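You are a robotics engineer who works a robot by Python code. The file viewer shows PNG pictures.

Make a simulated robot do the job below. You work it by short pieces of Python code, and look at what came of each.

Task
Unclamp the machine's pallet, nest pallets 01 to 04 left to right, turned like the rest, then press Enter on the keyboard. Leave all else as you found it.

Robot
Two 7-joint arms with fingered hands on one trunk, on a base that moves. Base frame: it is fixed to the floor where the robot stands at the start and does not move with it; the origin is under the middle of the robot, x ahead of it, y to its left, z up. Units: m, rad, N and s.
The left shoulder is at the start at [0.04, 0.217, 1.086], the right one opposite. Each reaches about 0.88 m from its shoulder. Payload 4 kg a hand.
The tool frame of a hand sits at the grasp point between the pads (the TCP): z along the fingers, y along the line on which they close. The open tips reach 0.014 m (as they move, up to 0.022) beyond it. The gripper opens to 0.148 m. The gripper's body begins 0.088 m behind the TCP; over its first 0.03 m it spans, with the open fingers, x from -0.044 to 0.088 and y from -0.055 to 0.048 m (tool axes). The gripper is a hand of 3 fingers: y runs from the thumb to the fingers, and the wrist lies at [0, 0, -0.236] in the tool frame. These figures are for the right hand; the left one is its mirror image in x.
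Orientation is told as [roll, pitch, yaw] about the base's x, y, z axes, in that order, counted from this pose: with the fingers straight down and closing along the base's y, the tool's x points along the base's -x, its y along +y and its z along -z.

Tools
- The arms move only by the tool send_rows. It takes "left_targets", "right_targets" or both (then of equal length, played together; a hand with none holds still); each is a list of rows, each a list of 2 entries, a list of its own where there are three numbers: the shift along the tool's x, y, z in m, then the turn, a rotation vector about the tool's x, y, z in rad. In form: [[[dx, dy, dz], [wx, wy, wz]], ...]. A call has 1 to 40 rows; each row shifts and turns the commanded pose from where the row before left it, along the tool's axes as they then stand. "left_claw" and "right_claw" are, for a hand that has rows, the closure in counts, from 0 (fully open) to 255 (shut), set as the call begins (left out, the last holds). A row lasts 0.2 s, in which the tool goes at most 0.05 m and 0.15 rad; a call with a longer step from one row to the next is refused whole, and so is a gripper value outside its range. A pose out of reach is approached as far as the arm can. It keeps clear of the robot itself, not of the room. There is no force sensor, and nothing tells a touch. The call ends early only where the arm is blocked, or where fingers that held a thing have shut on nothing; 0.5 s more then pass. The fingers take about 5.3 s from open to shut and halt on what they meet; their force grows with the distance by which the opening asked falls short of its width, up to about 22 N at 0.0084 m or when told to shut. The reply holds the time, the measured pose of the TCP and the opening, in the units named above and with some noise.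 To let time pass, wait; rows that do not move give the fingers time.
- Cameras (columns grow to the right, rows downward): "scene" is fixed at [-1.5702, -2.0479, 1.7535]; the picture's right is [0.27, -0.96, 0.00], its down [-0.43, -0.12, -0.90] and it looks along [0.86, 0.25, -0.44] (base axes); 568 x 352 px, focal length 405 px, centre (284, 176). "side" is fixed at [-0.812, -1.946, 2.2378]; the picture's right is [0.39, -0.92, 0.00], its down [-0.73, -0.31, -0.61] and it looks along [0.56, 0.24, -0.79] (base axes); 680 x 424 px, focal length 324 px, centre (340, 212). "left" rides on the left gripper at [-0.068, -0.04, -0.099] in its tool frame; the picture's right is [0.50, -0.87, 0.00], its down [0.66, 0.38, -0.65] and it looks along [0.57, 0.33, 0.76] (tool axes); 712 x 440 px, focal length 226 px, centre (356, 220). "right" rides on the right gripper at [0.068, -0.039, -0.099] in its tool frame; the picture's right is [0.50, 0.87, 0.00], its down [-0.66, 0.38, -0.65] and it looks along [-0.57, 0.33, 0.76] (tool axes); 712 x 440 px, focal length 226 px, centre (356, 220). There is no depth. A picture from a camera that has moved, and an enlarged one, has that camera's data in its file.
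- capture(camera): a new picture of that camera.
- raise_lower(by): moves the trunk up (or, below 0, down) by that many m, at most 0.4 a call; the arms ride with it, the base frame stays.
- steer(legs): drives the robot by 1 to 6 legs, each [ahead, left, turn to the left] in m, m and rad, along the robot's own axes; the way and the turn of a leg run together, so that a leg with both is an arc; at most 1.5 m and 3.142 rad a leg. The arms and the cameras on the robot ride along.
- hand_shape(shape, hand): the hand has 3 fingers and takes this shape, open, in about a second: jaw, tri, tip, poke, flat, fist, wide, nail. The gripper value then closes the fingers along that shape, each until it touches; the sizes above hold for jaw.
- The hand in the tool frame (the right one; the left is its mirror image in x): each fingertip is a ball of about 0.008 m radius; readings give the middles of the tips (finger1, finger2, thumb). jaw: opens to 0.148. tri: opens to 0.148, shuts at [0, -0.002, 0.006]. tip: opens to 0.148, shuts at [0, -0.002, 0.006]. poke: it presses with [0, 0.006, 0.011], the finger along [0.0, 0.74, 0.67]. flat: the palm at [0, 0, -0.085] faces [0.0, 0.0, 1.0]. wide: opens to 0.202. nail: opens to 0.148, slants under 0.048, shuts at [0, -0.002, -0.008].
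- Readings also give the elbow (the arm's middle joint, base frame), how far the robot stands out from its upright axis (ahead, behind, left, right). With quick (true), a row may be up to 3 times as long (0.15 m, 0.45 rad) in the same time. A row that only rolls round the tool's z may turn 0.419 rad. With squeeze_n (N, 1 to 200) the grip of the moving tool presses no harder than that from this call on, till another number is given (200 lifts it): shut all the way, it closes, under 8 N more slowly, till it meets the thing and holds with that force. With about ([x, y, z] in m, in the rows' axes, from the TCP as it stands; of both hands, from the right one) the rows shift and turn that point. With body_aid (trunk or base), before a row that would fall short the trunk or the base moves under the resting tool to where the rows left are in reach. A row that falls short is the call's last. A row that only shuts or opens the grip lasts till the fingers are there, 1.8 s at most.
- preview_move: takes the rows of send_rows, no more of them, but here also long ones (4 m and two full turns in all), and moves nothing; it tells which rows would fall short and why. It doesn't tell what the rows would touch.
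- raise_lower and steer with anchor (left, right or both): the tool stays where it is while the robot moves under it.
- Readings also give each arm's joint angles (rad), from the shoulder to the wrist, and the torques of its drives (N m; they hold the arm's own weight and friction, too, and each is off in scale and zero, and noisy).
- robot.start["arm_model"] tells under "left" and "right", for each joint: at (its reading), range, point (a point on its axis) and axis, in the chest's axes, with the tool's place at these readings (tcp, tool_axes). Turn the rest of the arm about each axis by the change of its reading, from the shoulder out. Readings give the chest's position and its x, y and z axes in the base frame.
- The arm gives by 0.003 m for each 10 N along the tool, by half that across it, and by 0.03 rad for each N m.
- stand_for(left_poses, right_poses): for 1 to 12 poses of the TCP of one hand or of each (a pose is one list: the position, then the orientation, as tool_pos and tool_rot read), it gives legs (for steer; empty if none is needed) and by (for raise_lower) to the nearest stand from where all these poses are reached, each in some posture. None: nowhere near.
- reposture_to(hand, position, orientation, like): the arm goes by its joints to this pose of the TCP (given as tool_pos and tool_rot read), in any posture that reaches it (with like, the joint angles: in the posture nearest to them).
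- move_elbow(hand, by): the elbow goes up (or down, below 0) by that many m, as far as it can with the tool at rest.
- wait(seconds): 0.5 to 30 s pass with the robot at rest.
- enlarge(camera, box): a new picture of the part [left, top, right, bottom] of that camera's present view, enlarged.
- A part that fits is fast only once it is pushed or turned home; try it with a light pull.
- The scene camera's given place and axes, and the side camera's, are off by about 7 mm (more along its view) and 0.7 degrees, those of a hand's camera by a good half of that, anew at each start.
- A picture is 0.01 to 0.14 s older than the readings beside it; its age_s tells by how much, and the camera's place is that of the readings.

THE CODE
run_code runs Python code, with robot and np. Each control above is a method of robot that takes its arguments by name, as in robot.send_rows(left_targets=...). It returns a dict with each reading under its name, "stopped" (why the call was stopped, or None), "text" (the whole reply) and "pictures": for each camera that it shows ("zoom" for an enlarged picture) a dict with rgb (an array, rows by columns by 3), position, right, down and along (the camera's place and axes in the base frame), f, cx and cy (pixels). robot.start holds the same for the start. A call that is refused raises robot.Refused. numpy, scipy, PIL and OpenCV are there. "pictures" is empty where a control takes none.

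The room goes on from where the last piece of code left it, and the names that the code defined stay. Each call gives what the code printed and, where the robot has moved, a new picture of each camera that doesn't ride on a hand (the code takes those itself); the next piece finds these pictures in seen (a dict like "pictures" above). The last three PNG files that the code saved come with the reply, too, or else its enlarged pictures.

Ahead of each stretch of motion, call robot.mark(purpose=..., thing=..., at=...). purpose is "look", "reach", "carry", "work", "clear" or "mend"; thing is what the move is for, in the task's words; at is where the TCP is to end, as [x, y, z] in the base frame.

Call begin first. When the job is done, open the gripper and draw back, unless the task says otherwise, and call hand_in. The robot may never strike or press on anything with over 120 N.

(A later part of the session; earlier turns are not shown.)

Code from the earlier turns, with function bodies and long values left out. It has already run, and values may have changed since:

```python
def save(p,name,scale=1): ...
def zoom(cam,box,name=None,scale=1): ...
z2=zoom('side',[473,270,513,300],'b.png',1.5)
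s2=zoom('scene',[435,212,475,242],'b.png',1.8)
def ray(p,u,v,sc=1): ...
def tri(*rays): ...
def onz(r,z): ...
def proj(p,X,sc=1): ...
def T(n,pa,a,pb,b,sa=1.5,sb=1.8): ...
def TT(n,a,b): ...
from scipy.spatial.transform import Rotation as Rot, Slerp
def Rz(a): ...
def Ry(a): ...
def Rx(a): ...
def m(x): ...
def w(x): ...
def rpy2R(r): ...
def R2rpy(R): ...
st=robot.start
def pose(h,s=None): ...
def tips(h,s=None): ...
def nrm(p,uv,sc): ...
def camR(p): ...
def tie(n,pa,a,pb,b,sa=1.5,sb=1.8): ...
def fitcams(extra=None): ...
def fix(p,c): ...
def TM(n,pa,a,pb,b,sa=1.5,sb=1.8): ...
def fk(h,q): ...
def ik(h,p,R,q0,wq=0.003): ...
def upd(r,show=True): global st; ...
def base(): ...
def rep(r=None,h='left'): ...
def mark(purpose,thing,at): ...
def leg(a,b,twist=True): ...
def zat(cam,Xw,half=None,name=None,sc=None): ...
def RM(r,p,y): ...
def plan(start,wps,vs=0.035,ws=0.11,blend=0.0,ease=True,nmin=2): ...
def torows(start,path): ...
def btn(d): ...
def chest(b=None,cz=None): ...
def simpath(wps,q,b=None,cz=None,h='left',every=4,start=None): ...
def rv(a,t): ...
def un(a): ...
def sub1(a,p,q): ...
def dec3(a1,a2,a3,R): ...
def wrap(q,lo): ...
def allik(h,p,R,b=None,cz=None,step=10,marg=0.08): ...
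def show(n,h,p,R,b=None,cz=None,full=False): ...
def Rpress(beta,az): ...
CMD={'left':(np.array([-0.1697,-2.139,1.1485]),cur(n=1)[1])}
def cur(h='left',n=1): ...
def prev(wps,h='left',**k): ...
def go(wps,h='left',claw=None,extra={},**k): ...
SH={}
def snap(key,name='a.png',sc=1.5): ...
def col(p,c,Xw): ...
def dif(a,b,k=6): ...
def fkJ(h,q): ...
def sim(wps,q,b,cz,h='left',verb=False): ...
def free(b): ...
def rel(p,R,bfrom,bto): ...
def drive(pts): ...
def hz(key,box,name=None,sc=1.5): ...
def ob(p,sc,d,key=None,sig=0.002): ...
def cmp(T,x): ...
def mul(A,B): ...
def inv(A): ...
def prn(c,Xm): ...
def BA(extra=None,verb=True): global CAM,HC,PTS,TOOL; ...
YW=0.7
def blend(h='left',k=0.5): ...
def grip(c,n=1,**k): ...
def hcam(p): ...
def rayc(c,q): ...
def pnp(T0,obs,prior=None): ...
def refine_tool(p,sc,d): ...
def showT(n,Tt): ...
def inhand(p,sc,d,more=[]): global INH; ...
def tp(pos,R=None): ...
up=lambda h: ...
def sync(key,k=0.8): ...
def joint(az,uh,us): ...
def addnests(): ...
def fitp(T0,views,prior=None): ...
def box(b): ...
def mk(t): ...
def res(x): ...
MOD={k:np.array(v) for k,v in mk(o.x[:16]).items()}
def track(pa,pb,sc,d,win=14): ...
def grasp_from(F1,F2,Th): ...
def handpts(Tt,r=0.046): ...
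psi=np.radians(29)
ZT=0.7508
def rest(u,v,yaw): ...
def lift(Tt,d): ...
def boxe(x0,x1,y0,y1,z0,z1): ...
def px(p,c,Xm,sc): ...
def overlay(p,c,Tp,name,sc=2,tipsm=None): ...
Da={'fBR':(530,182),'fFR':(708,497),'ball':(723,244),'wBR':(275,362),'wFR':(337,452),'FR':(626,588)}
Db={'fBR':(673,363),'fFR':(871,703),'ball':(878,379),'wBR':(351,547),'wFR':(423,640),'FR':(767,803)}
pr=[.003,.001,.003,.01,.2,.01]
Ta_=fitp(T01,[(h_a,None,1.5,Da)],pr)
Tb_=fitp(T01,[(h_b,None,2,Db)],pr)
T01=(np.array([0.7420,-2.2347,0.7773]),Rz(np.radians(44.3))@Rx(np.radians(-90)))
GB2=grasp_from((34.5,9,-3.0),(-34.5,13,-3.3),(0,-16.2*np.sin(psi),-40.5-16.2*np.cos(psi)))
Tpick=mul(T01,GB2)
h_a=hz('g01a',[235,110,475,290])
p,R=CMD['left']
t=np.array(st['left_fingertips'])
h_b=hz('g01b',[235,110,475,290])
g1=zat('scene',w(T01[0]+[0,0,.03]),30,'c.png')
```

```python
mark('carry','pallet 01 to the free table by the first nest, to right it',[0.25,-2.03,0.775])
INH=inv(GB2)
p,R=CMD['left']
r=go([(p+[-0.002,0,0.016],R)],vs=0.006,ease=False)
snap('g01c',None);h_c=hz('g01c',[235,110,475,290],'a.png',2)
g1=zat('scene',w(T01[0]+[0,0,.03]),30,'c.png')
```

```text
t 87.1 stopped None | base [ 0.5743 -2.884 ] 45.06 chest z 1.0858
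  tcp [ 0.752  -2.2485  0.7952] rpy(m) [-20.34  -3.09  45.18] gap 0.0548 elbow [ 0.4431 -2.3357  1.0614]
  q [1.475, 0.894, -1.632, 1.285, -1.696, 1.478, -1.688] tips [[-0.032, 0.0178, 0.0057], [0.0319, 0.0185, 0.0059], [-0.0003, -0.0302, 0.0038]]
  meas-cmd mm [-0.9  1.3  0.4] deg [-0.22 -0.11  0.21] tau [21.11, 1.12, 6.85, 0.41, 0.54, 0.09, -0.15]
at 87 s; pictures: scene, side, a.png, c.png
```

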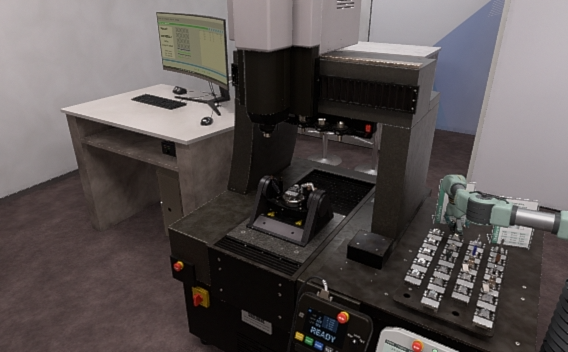

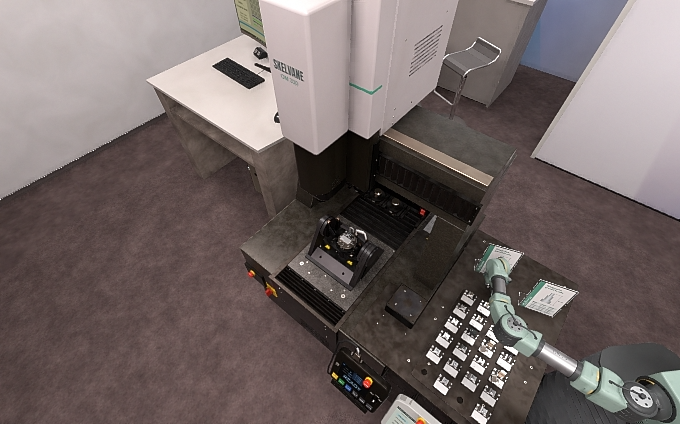

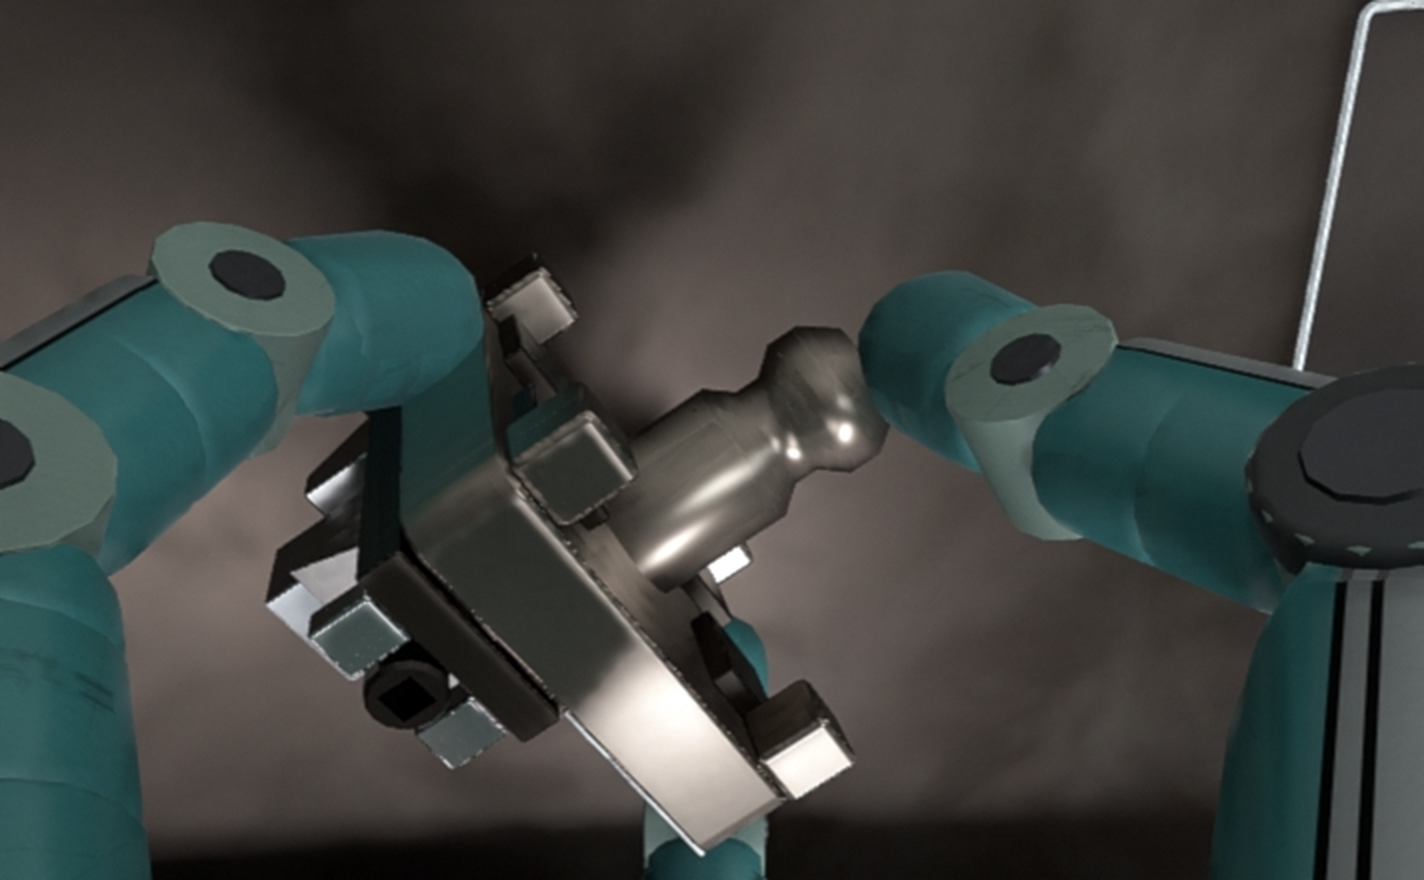

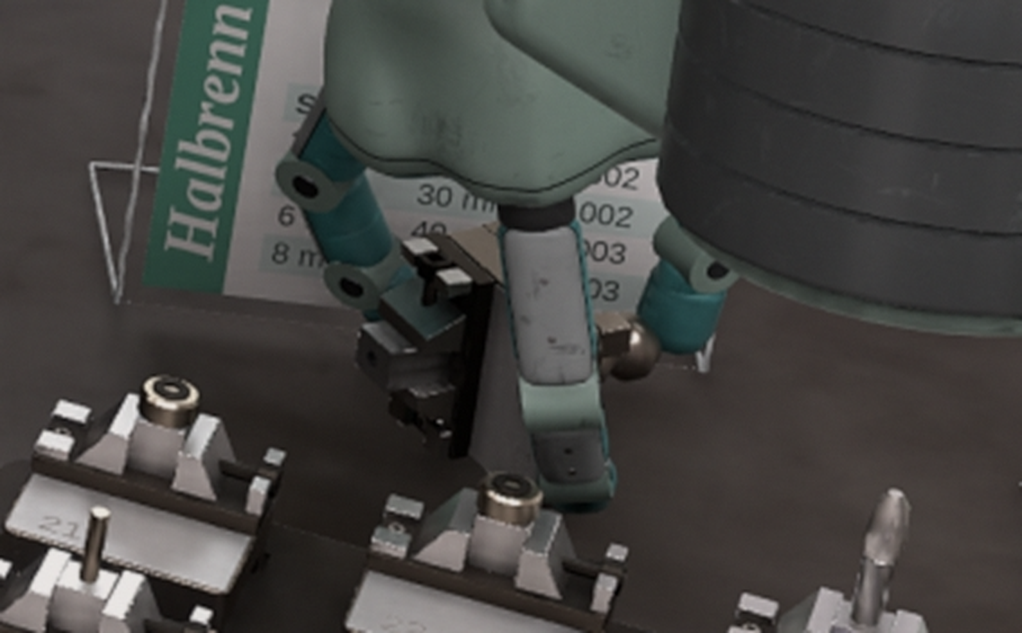

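```python
MOD['fBR']=np.array([22.2,-25.6,-16.8])/1000;MOD['fFR']=np.array([-22.4,-25.6,-16.8])/1000;MOD['fBLi']=np.array([22.2,18.6,-16.8])/1000;MOD['ball']=np.array([0,0,-0.0404])
D01={'fBR':(577,467),'fFR':(806,759),'ball':(823,399),'wBR':(266,602),'FR':(702,854),'knob':(405,698),'rbs':(358,638),'rfs':(460,733),'fBLi':(537,304)}
Tp=inhand(h_c,2,D01,[(g1,'scene',1.8,{'top':(372,356),'rbs':(423,246),'rfs':(452,277),'ball':(626,348)})])
overlay(h_c,hcam(h_c),Tp,'a.png',1.5,tipsm=[m(t) for t in tips('left')])
```

```text
pnp rms 1.23 max 2.73 sd mm [0.3 0.4 0.2] deg [0.5 0.3 0.5]
pallet [ 0.7368 -2.2328  0.7925] [-94.11  -1.02  44.79]
in hand [-0.0003  0.0215 -0.0051] [106.22  -2.08 179.64]
tips in pallet frame mm [[32.1, 8.2, -6.4], [-31.8, 10.9, -6.0], [0.0, -5.9, -52.1]]
at 87 s; pictures: a.png
```

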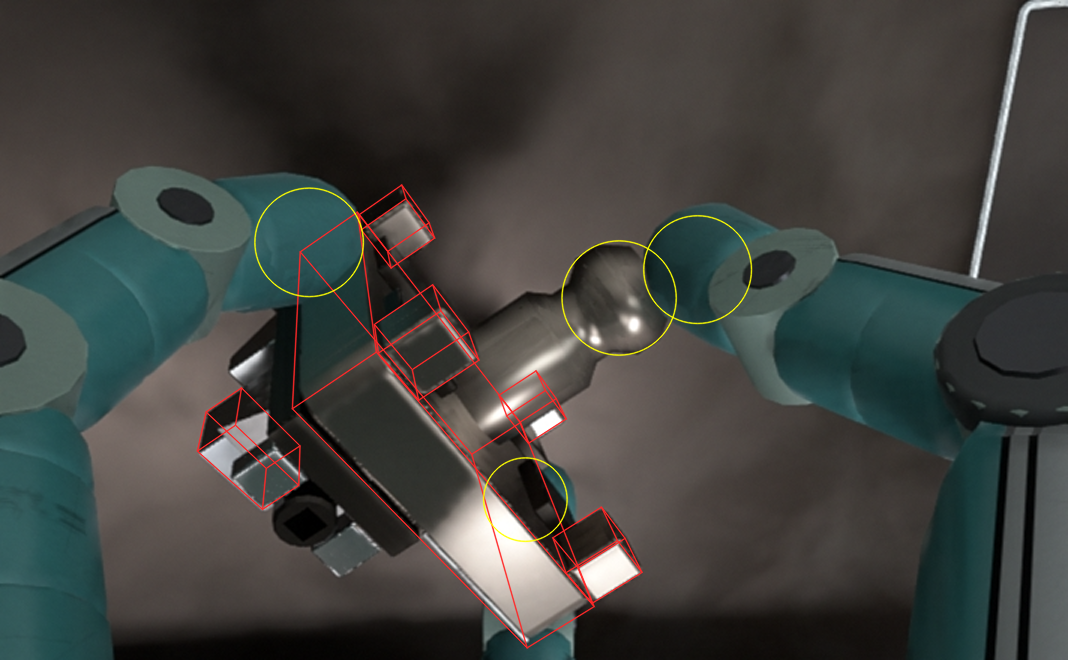

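```python
th=np.radians(53.5);hh=(26.2*np.sin(th)+20.8*np.cos(th))/1000
bB=np.r_[-0.35,-2.2,np.radians(-20)]
Tr=rest(0.235,-2.02,YW);Ta=mul(Tr,inv(INH));print(Ta[0],np.degrees(R2rpy(Ta[1])))
hov=rel(Ta[0]+up(0.155),RM(0,0,YW),bB,base());print(hov[0])
blend();p,R=CMD['left']
wp=[(p+[-0.025,0.005,0.10],R),hov]
r=prev(wp,blend=1.5,vs=0.018,ws=0.08)
if 'every row' in r['text']:
    go(wp,blend=1.5,vs=0.018,ws=0.08)
    snap('g01d',None);h_d=hz('g01d',[235,110,475,290],'a.png',1.5)
    track(h_c,h_d,2,D01)
```

```text
[ 0.235  -2.0384  0.772 ] [20.3049 -1.8234 -0.353 ]
[ 0.6744 -2.2854  0.927 ]
15 every row is in reach
left fingertips at the last pose, as now bent (base frame): [[0.014, -2.347, 0.921], [-0.028, -2.395, 0.921], [0.03, -2.402, 0.923]]
t 90.7 stopped None | base [ 0.5744 -2.884 ] 45.06 chest z 1.0858
  tcp [ 0.675  -2.2852  0.9269] rpy(m) [ 0.    0.23 65.75] gap 0.0546 elbow [ 0.4002 -2.3443  1.1504]
  q [1.89, 0.991, -1.784, 1.702, -2.032, 1.958, -1.152] tips [[-0.0318, 0.0191, 0.0063], [0.0325, 0.0184, 0.0069], [-0.0003, -0.0302, 0.0038]]
  meas-cmd mm [ 0.6  0.2 -0.1] deg [-0.21  0.09 -0.02] tau [18.57, -4.47, 7.4, -0.4, 0.0, 0.13, -0.06]
tracked {'fFR': (-2.8, 0.8), 'FR': (0.8, 0.8), 'knob': (1.2, 2.8)}
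at 91 s; pictures: scene, side, a.png
```

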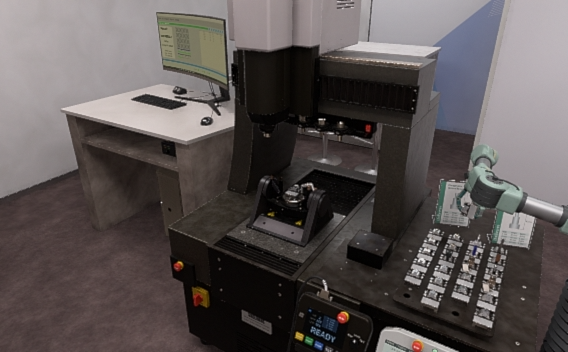

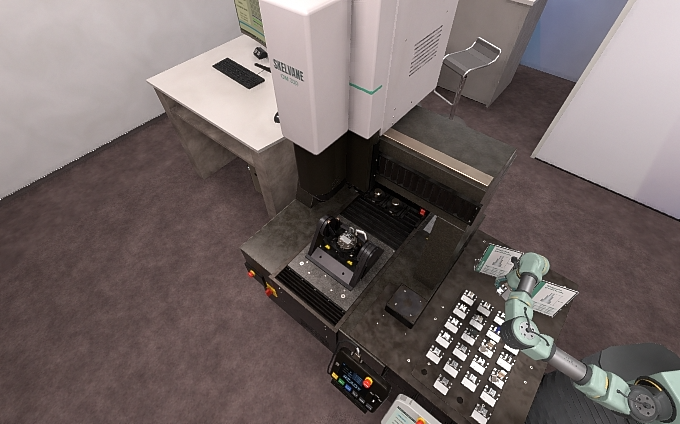

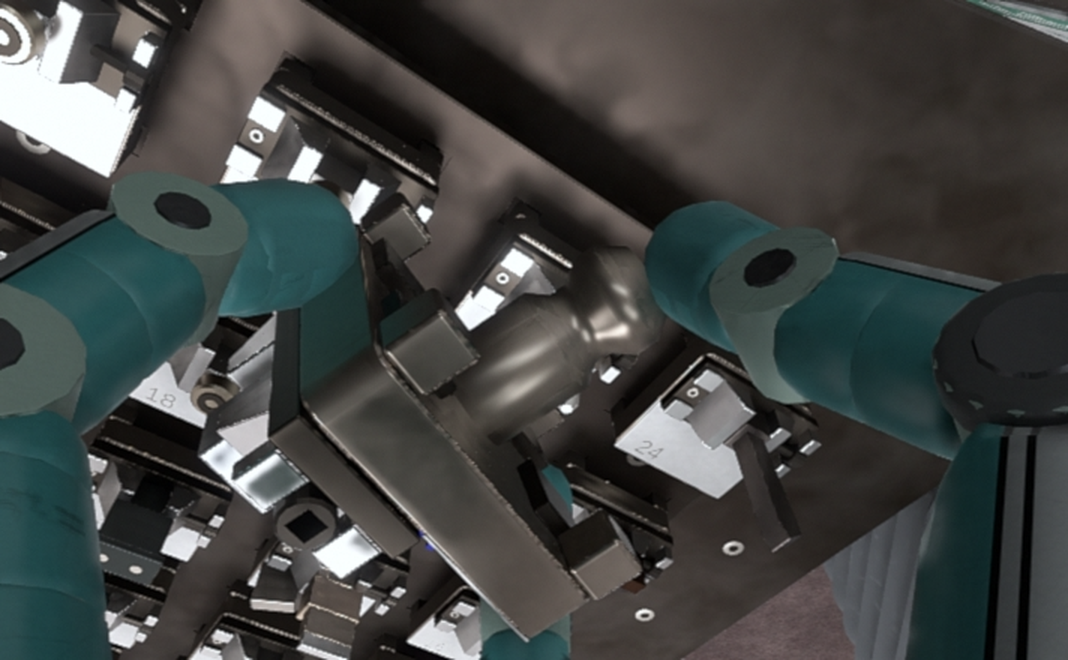

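```python
r=drive([(0.0,-2.90,42),(-0.38,-2.67,12),(-0.355,-2.2,-20)])
snap('g01e',None);h_e=hz('g01e',[235,110,475,290],'a.png',1.5)
tk=track(h_d,h_e,2,D01)
if not r['stopped'] and abs(r['left_finger_gap']-0.0546)<0.002:
    r=go([lift(Ta,up(0.018))],vs=0.018,ws=0.06)
    snap('g01f',None);h_f=hz('g01f',[235,110,475,290],'a.png',2)
    g1=zat('scene',w(Tr[0]+[0,-0.02,.02]),35,'c.png');g2=zat('side',w(Tr[0]+[0,-0.02,.02]),35,'b.png')
```

```text
t 99.0 stopped None | base [-0.3385 -2.1844] -20.31 chest z 1.0859
  tcp [ 0.2453 -2.0259  0.9281] rpy(m) [0.11 0.17 0.43] gap 0.0541 elbow [ 0.0789 -1.7965  1.1524]
  q [1.892, 0.99, -1.784, 1.702, -2.032, 1.96, -1.154] tips [[-0.0318, 0.0191, 0.0063], [0.0324, 0.0183, 0.0061], [-0.0004, -0.0312, 0.0046]]
tracked {'fFR': (6.4, -5.2), 'FR': (5.2, -1.6), 'rbs': (3.6, -4.8)}
t 101.5 stopped None | base [-0.3385 -2.1844] -20.31 chest z 1.0853
  tcp [ 0.236  -2.0389  0.7878] rpy(m) [20.   -1.72 -0.2 ] gap 0.0542 elbow [ 0.1207 -1.8748  1.1007]
  q [1.665, 0.768, -1.96, 1.716, -2.292, 1.908, -0.874] tips [[-0.0318, 0.0191, 0.0063], [0.0324, 0.0183, 0.0061], [-0.0004, -0.0312, 0.0046]]
  meas-cmd mm [ 1.1 -0.5 -2.2] deg [-0.31  0.11  0.14] tau [20.09, -0.53, 6.11, 0.12, -0.33, 0.37, -0.02]
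at 101 s; pictures: scene, side, a.png, c.png, b.png
```

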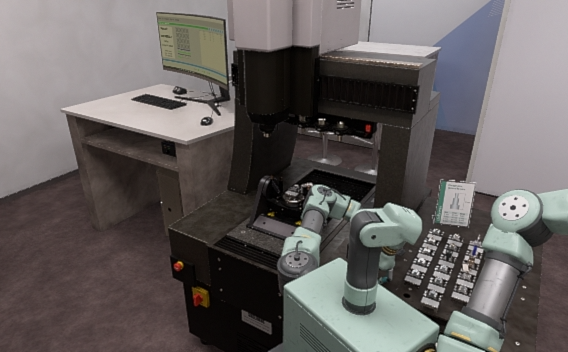

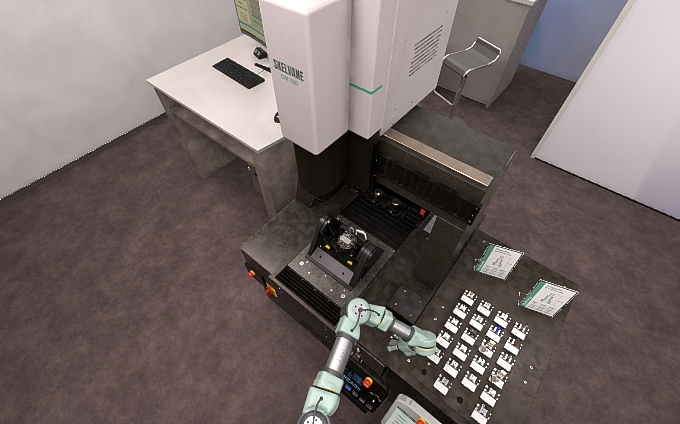

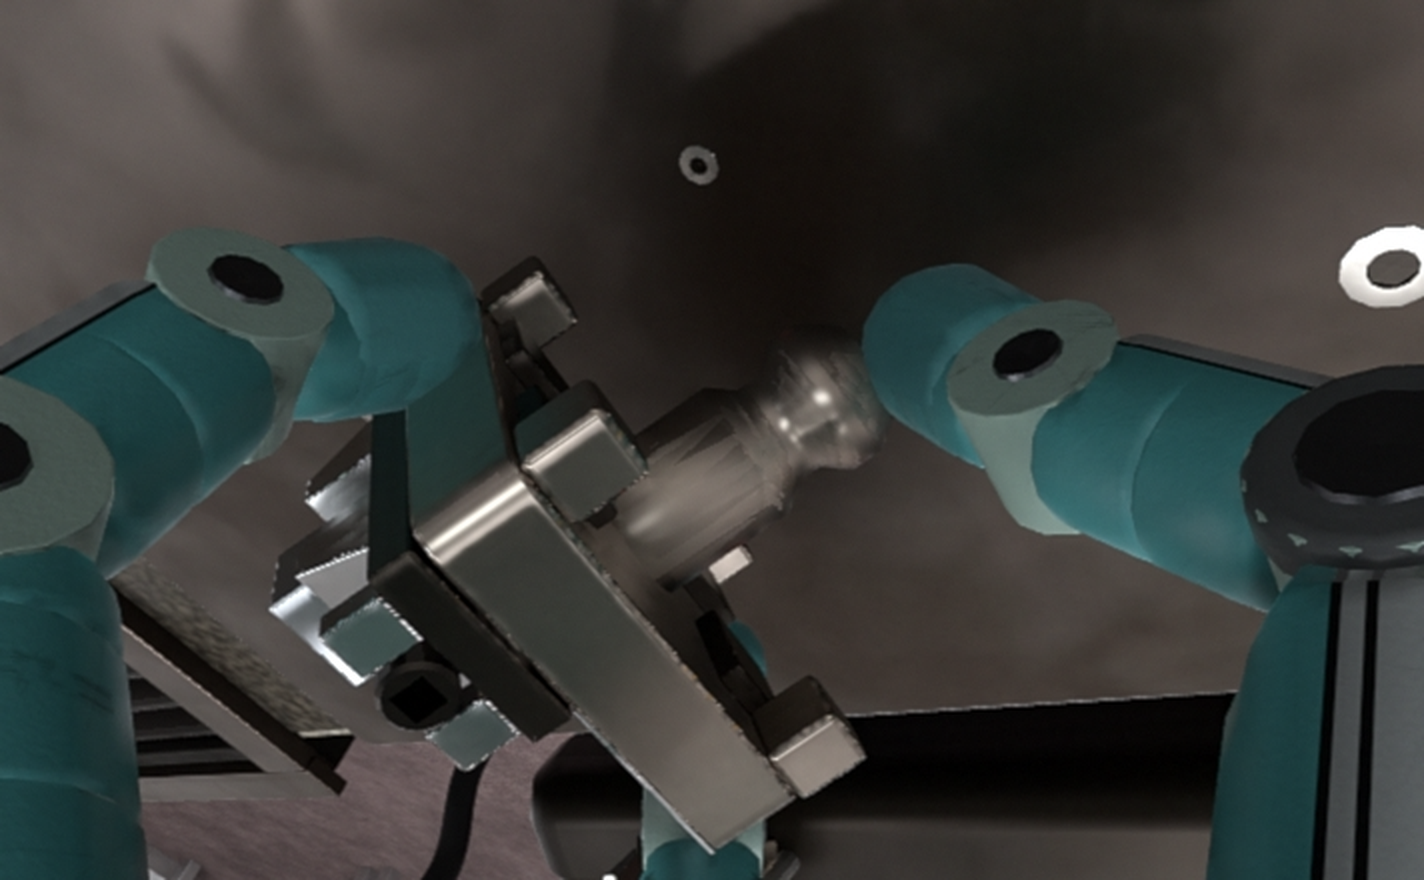

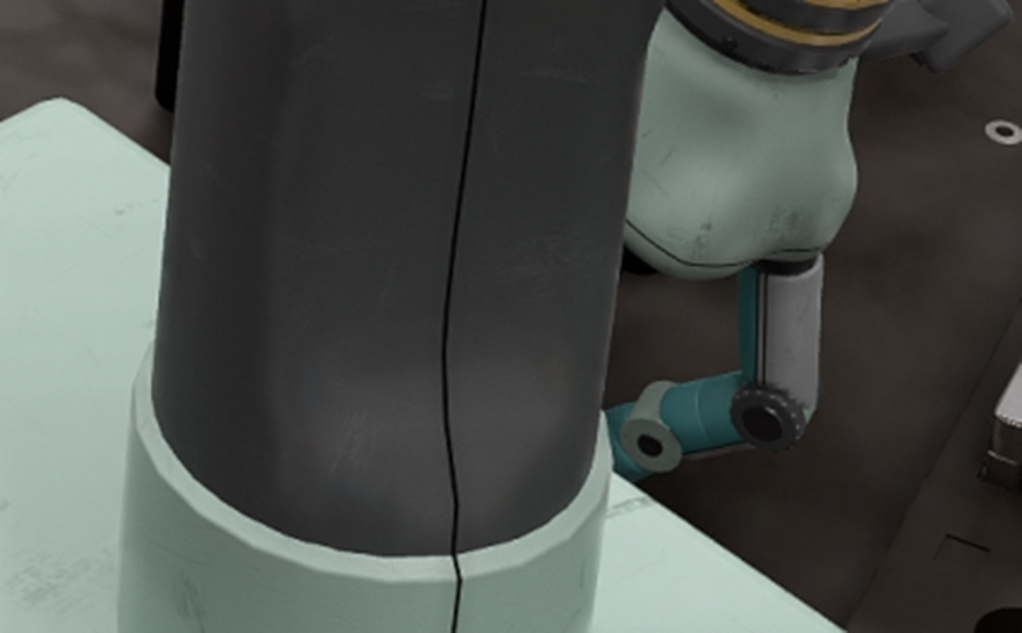

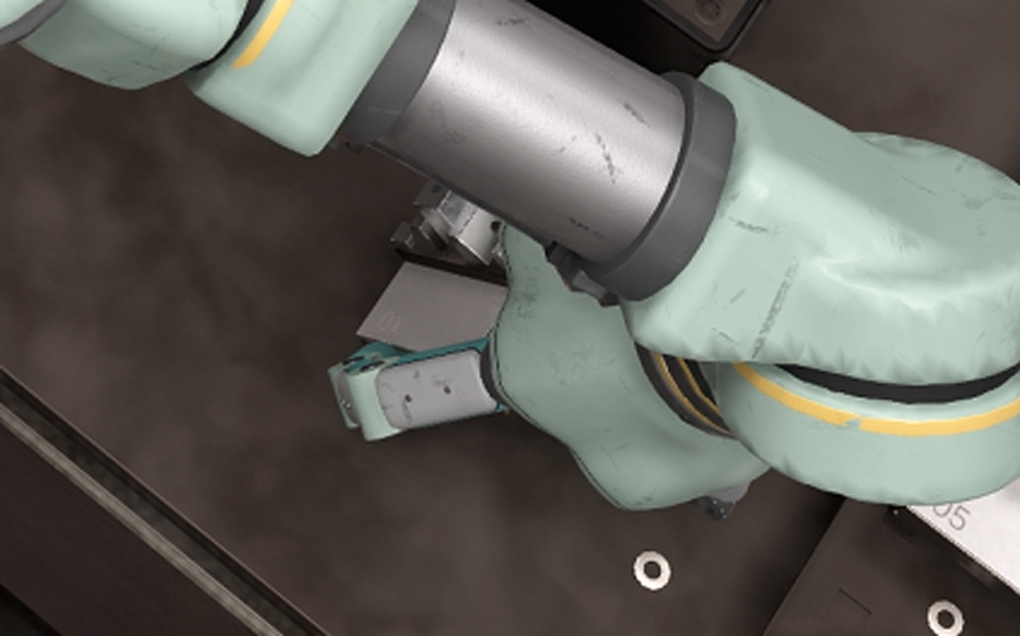

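```python
refine_tool(h_f,2,{'washer':(1394,267)})
D01f={'fBR':(587,464),'fFR':(818,755),'ball':(823,398),'wBR':(271,610),'FR':(713,851),'knob':(417,697),'rbs':(370,638),'rfs':(472,734),'fBLi':(535,308)}
Tp=inhand(h_f,2,D01f,[(g2,'side',1.5,{'FL':(359,332)})])
def heights(Tt,Tp,tp_):
    print('heights mm: feet',[round((Tp[0]+Tp[1]@[s*.025,.026,-.0208])[2]*1000-ZT*1000,1) for s in (1,-1)],'ball',round((Tp[0]+Tp[1]@MOD['ball'])[2]*1000-ZT*1000-8.3,1),'thumb',round((Tt[0]+Tt[1]@tp_[2])[2]*1000-ZT*1000-8,1))
ZT=PTS['washer'][2]-0.0004;print(ZT)
heights(TOOL['g01f'],Tp,SH['g01f']['tips'])
th=np.radians(54);hh=(26.0*np.sin(th)+20.8*np.cos(th))/1000
Tr=rest(Tp[0][0],Tp[0][1],YW);Ta=mul(Tr,inv(INH));heights(Ta,Tr,SH['g01f']['tips']);print(Ta[0],np.degrees(R2rpy(Ta[1])))
```

```text
tool refined [-1.0385  1.3668  0.6157] [0.0031 0.0029 0.0167] rms 0.56
  pnp rms 1.10 max 2.18 sd mm [0.4 0.5 0.3] deg [0.5 0.3 0.5]
pallet [ 0.2346 -2.0198  0.8006] [-52.28  -0.09   1.34]
in hand [ 0.0001  0.0208 -0.0054] [107.77  -2.05 179.09]
tips in pallet frame mm [[32.2, 9.4, -5.4], [-31.9, 11.5, -5.8], [0.0, -6.3, -52.6]]
0.750736613097567
heights mm: feet [np.float64(16.7), np.float64(16.6)] ball 16.9 thumb 14.7
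heights mm: feet [np.float64(0.0), np.float64(0.0)] ball 1.2 thumb -0.6
[ 0.2348 -2.0379  0.7723] [18.2715 -1.6618 -0.8038]
at 101 s; pictures: none, as the robot has not moved
```

```python
sync('g01f',0.7)
r=go([lift(Ta,up(0.004)),lift(Ta,up(-0.0005))],vs=0.004,ease=False)
snap('g01g',None);h_g=hz('g01g',[235,110,475,290],'a.png',1.5)
r=grip(142,1)
snap('g01h',None);h_h=hz('g01h',[235,110,475,290],'b.png',2)
g2=zat('side',w(Tr[0]+[0,-0.02,.02]),35,'c.png')
```

```text
t 103.0 stopped None | base [-0.3385 -2.1844] -20.31 chest z 1.0872
  tcp [ 0.2355 -2.0384  0.7751] rpy(m) [18.28 -1.72 -1.23] gap 0.0543 elbow [ 0.1201 -1.8689  1.091 ]
  q [1.628, 0.784, -1.943, 1.717, -2.293, 1.857, -0.869] tips [[-0.0318, 0.0191, 0.0063], [0.0324, 0.0183, 0.0061], [0.0004, -0.0306, 0.004]]
  meas-cmd mm [ 0.7 -0.5  3.3] deg [ 0.   -0.06 -0.43] tau [17.9, 0.0, 5.74, -0.02, -0.24, 0.05, 0.0]
t 104.3 stopped None | base [-0.3385 -2.1844] -20.31 chest z 1.0872
  tcp [ 0.2352 -2.0364  0.7742] rpy(m) [18.16 -1.72 -1.12] gap 0.0631 elbow [ 0.1183 -1.8653  1.0939]
  q [1.628, 0.787, -1.943, 1.719, -2.295, 1.855, -0.867] tips [[-0.0352, 0.021, 0.0063], [0.0356, 0.0203, 0.0055], [0.0006, -0.0328, 0.002]]
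  radii [0.041  0.041  0.0328] tau [16.13, -0.7, 4.43, 0.89, 0.18, -0.15, -0.05]
at 104 s; pictures: scene, side, a.png, b.png, c.png
```

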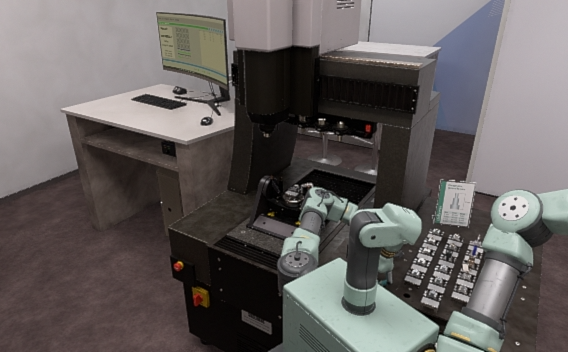

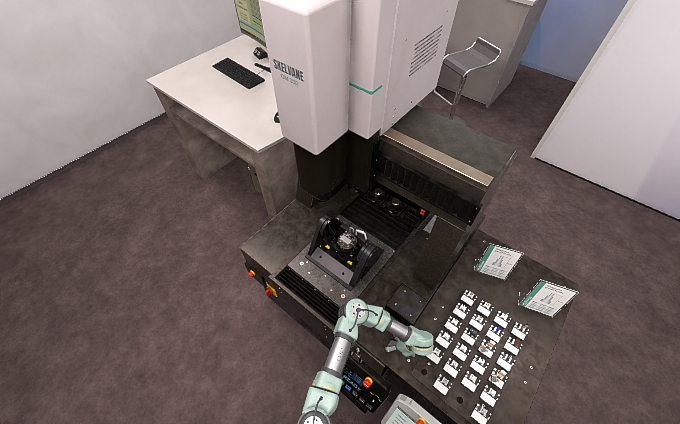

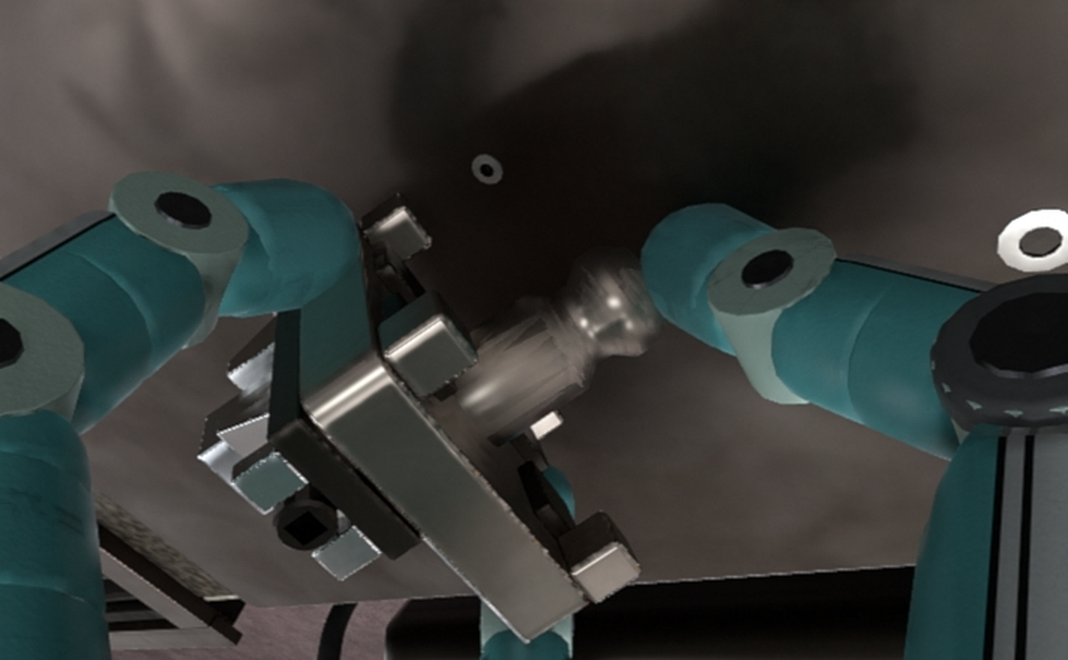

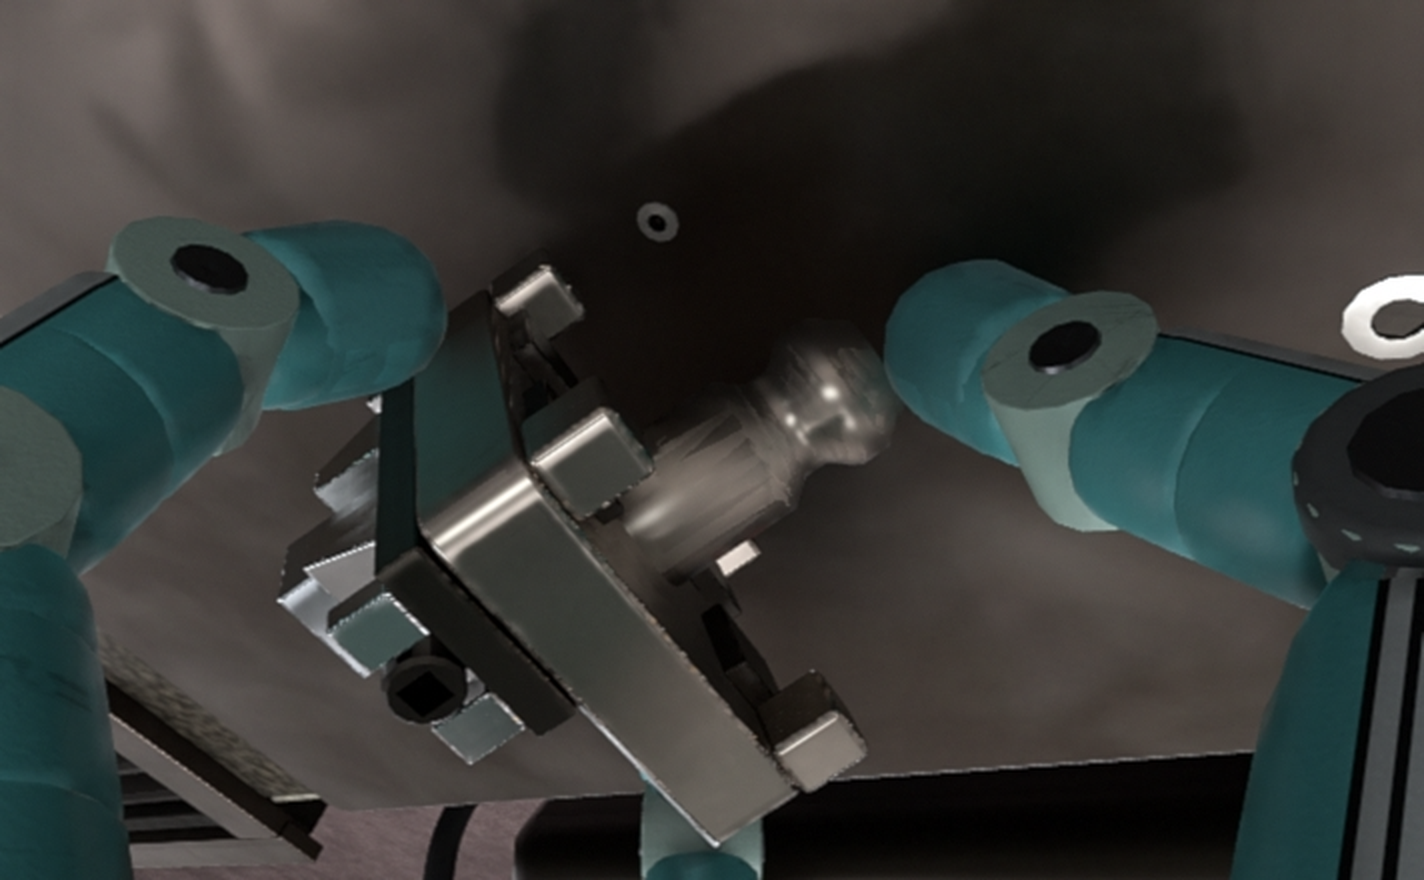

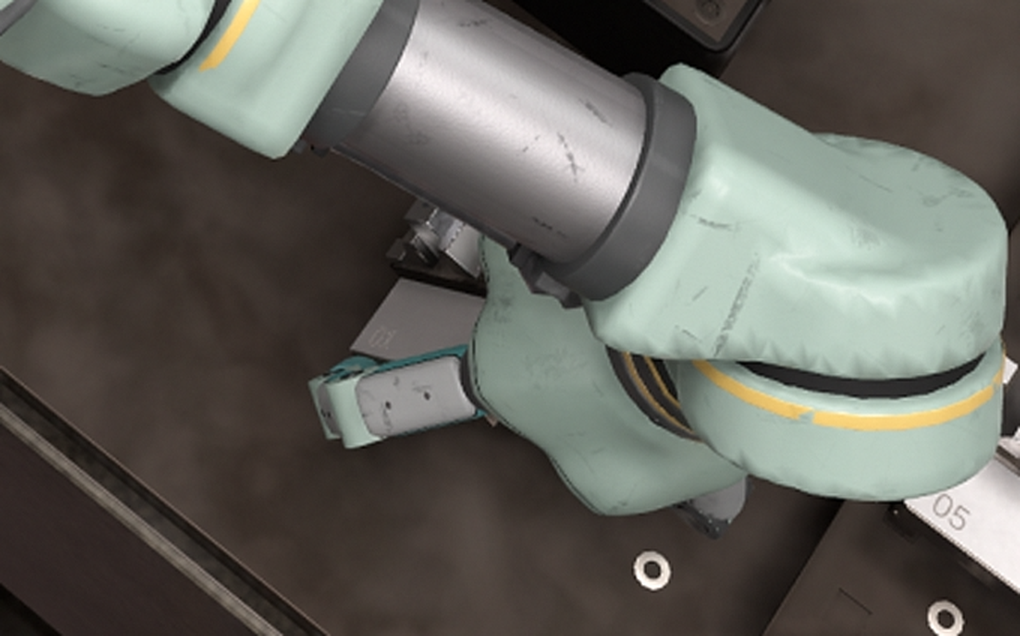

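```python
mark('reach','pallet 01, new grip square to its face',[0.235,-2.02,0.785])
p,R=CMD['left']
Q=Rx(np.radians(-6));ax0=p+R@[0,0.021,0.006]
r=go([(ax0+Q@(p-ax0)+up(0.003),Q@R)],claw=121,nmin=4,ease=False)
snap('g01i',None);h_i=hz('g01i',[235,110,475,290],'b.png',2)
g2=zat('side',w(Tr[0]+[0,-0.02,.02]),35,'c.png')
```

```text
t 106.2 stopped None | base [-0.3385 -2.1844] -20.31 chest z 1.0872
  tcp [ 0.2359 -2.038   0.7776] rpy(m) [12.49 -1.83 -0.72] gap 0.0772 elbow [ 0.1092 -1.8456  1.0881]
  q [1.613, 0.855, -1.885, 1.749, -2.255, 1.791, -0.873] tips [[-0.0396, 0.0229, 0.0072], [0.0399, 0.0235, 0.0055], [0.0005, -0.0478, 0.0053]]
  meas-cmd mm [ 1.1 -0.1  0.5] deg [ 0.22 -0.1  -0.08] tau [17.39, -1.14, 5.38, 0.07, -0.2, 0.16, -0.04]
at 106 s; pictures: scene, side, b.png, c.png
```

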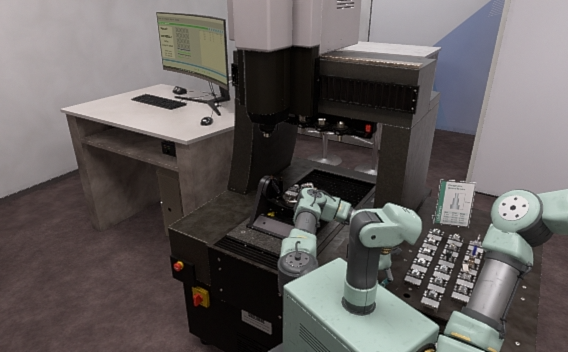

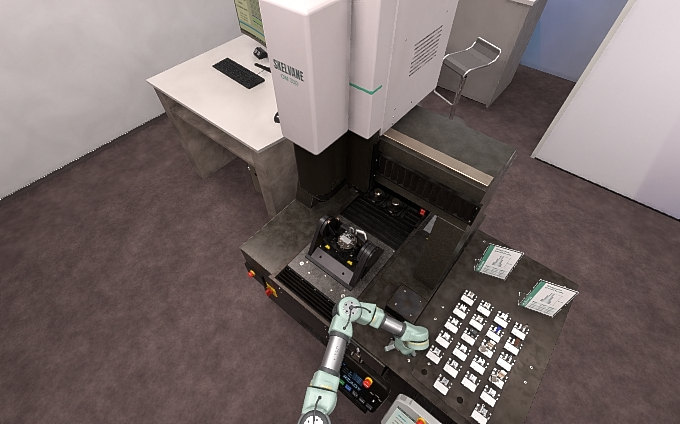

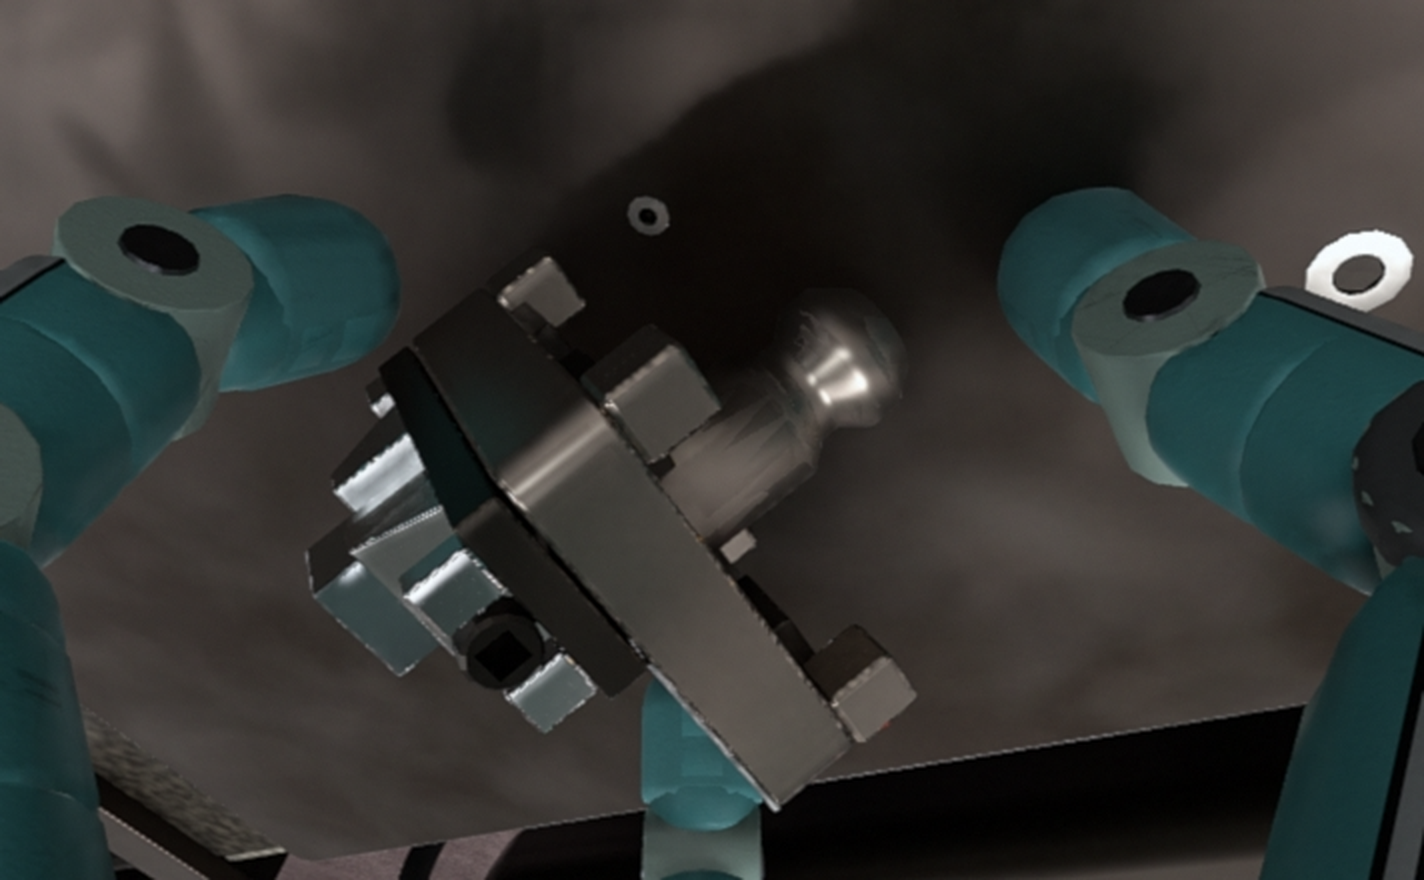

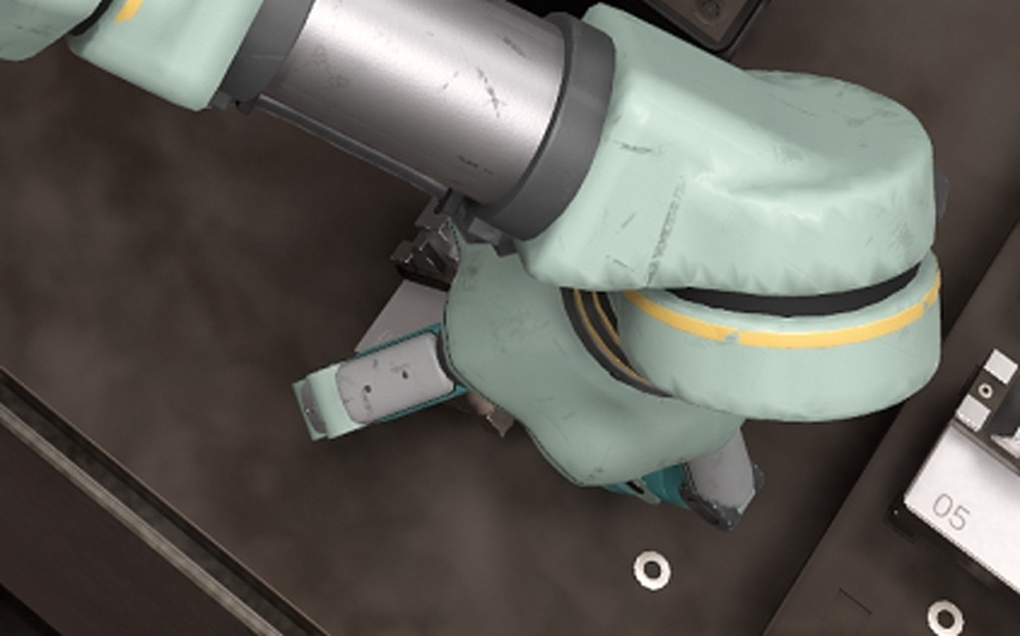

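```python
refine_tool(h_i,2,{'washer':(1359,273)})
Tr=fitp(Tr,[(h_i,None,2,{'fBR':(664,404),'fFR':(874,700),'ball':(843,358),'wBR':(315,595),'wFR':(400,676),'FR':(776,810),'knob':(501,656),'rbs':(453,594),'rfs':(552,692),'fBLi':(544,292)}),(g2,'side',1.5,{'FL':(355,350)})]);showT('rest',Tr)
GS=grasp_from((34.5,20,-4),(-34.5,19.5,-6),(-0.5,-34.5,-4.5))
Tb=mul(Tr,GS);print(Tb[0],np.degrees(R2rpy(Tb[1])));print(handpts(Tb))
sync('g01i',0.8)
def about(A,B,pt,n):
    sl=Slerp([0,1],Rot.from_matrix([A[1],B[1]]));a=A[0]+A[1]@pt;b=B[0]+B[1]@pt
    return [(a+(b-a)*t-sl(t).as_matrix()@pt,sl(t).as_matrix()) for t in np.arange(1,n+1)/n]
wp=about(CMD['left'],Tb,np.array([0,0.023,0.006]),10)
r=prev(wp,ws=0.085)
if 'every row' in r['text']:
    go(wp,ws=0.085)
    snap('g01j',None);h_j=hz('g01j',[230,110,490,320],'b.png',2);overlay(h_j,hcam(h_j),Tr,'a.png',1.5,tipsm=[m(t) for t in tips('left')])
    g2=zat('side',w(Tr[0]+[0,-0.02,.02]),35,'c.png')
```

```text
tool refined [-1.2556  1.0997  0.3948] [0.0047 0.0033 0.0167] rms 0.53
  pnp rms 0.80 max 2.23 sd mm [0.3 0.4 0.1] deg [0.3 0.3 0.4]
rest [ 0.2345 -2.0221  0.7854] [-51.32  -0.69  -0.1 ]
radii [0.0404, 0.0393, 0.0343]
[ 0.2338 -2.0213  0.7862] [-51.8902  -1.7517   1.1833]
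{'f1': array([ 0.274, -2.011,  0.766]), 'f1d': array([ 0.285, -1.993,  0.772]), 'f1m': array([ 0.287, -1.964,  0.792]), 'f2': array([ 0.194, -2.013,  0.763]), 'f2d': array([ 0.183, -1.995,  0.769]), 'f2m': array([ 0.178, -1.966,  0.789]), 'th': array([ 0.234, -2.054,  0.819]), 'thd': array([ 0.233, -2.044,  0.835]), 'thm': array([ 0.231, -2.023,  0.865]), 'cam': array([ 0.303, -1.961,  0.888]), 'wrist': array([ 0.226, -1.836,  0.932])}
16 every row is in reach
left fingertips at the last pose, as now bent (base frame): [[-0.301, -2.008, 0.766], [-0.378, -1.987, 0.763], [-0.353, -2.039, 0.819]]
t 110.5 stopped None | base [-0.3385 -2.1844] -20.31 chest z 1.0864
  tcp [ 0.2349 -2.0221  0.7854] rpy(m) [-52.08  -1.83   0.89] gap 0.0773 elbow [-0.0073 -1.706   1.0308]
  q [1.012, 1.316, -1.365, 1.581, -1.004, 0.983, -1.735] tips [[-0.0396, 0.0229, 0.0072], [0.0399, 0.0235, 0.0055], [0.0005, -0.0478, 0.0053]]
  meas-cmd mm [ 1.  -0.8 -0.8] deg [-0.19 -0.09 -0.3 ] tau [12.07, 8.52, 6.53, 1.35, 0.39, 0.02, -0.07]
at 111 s; pictures: scene, side, b.png, a.png, c.png
```

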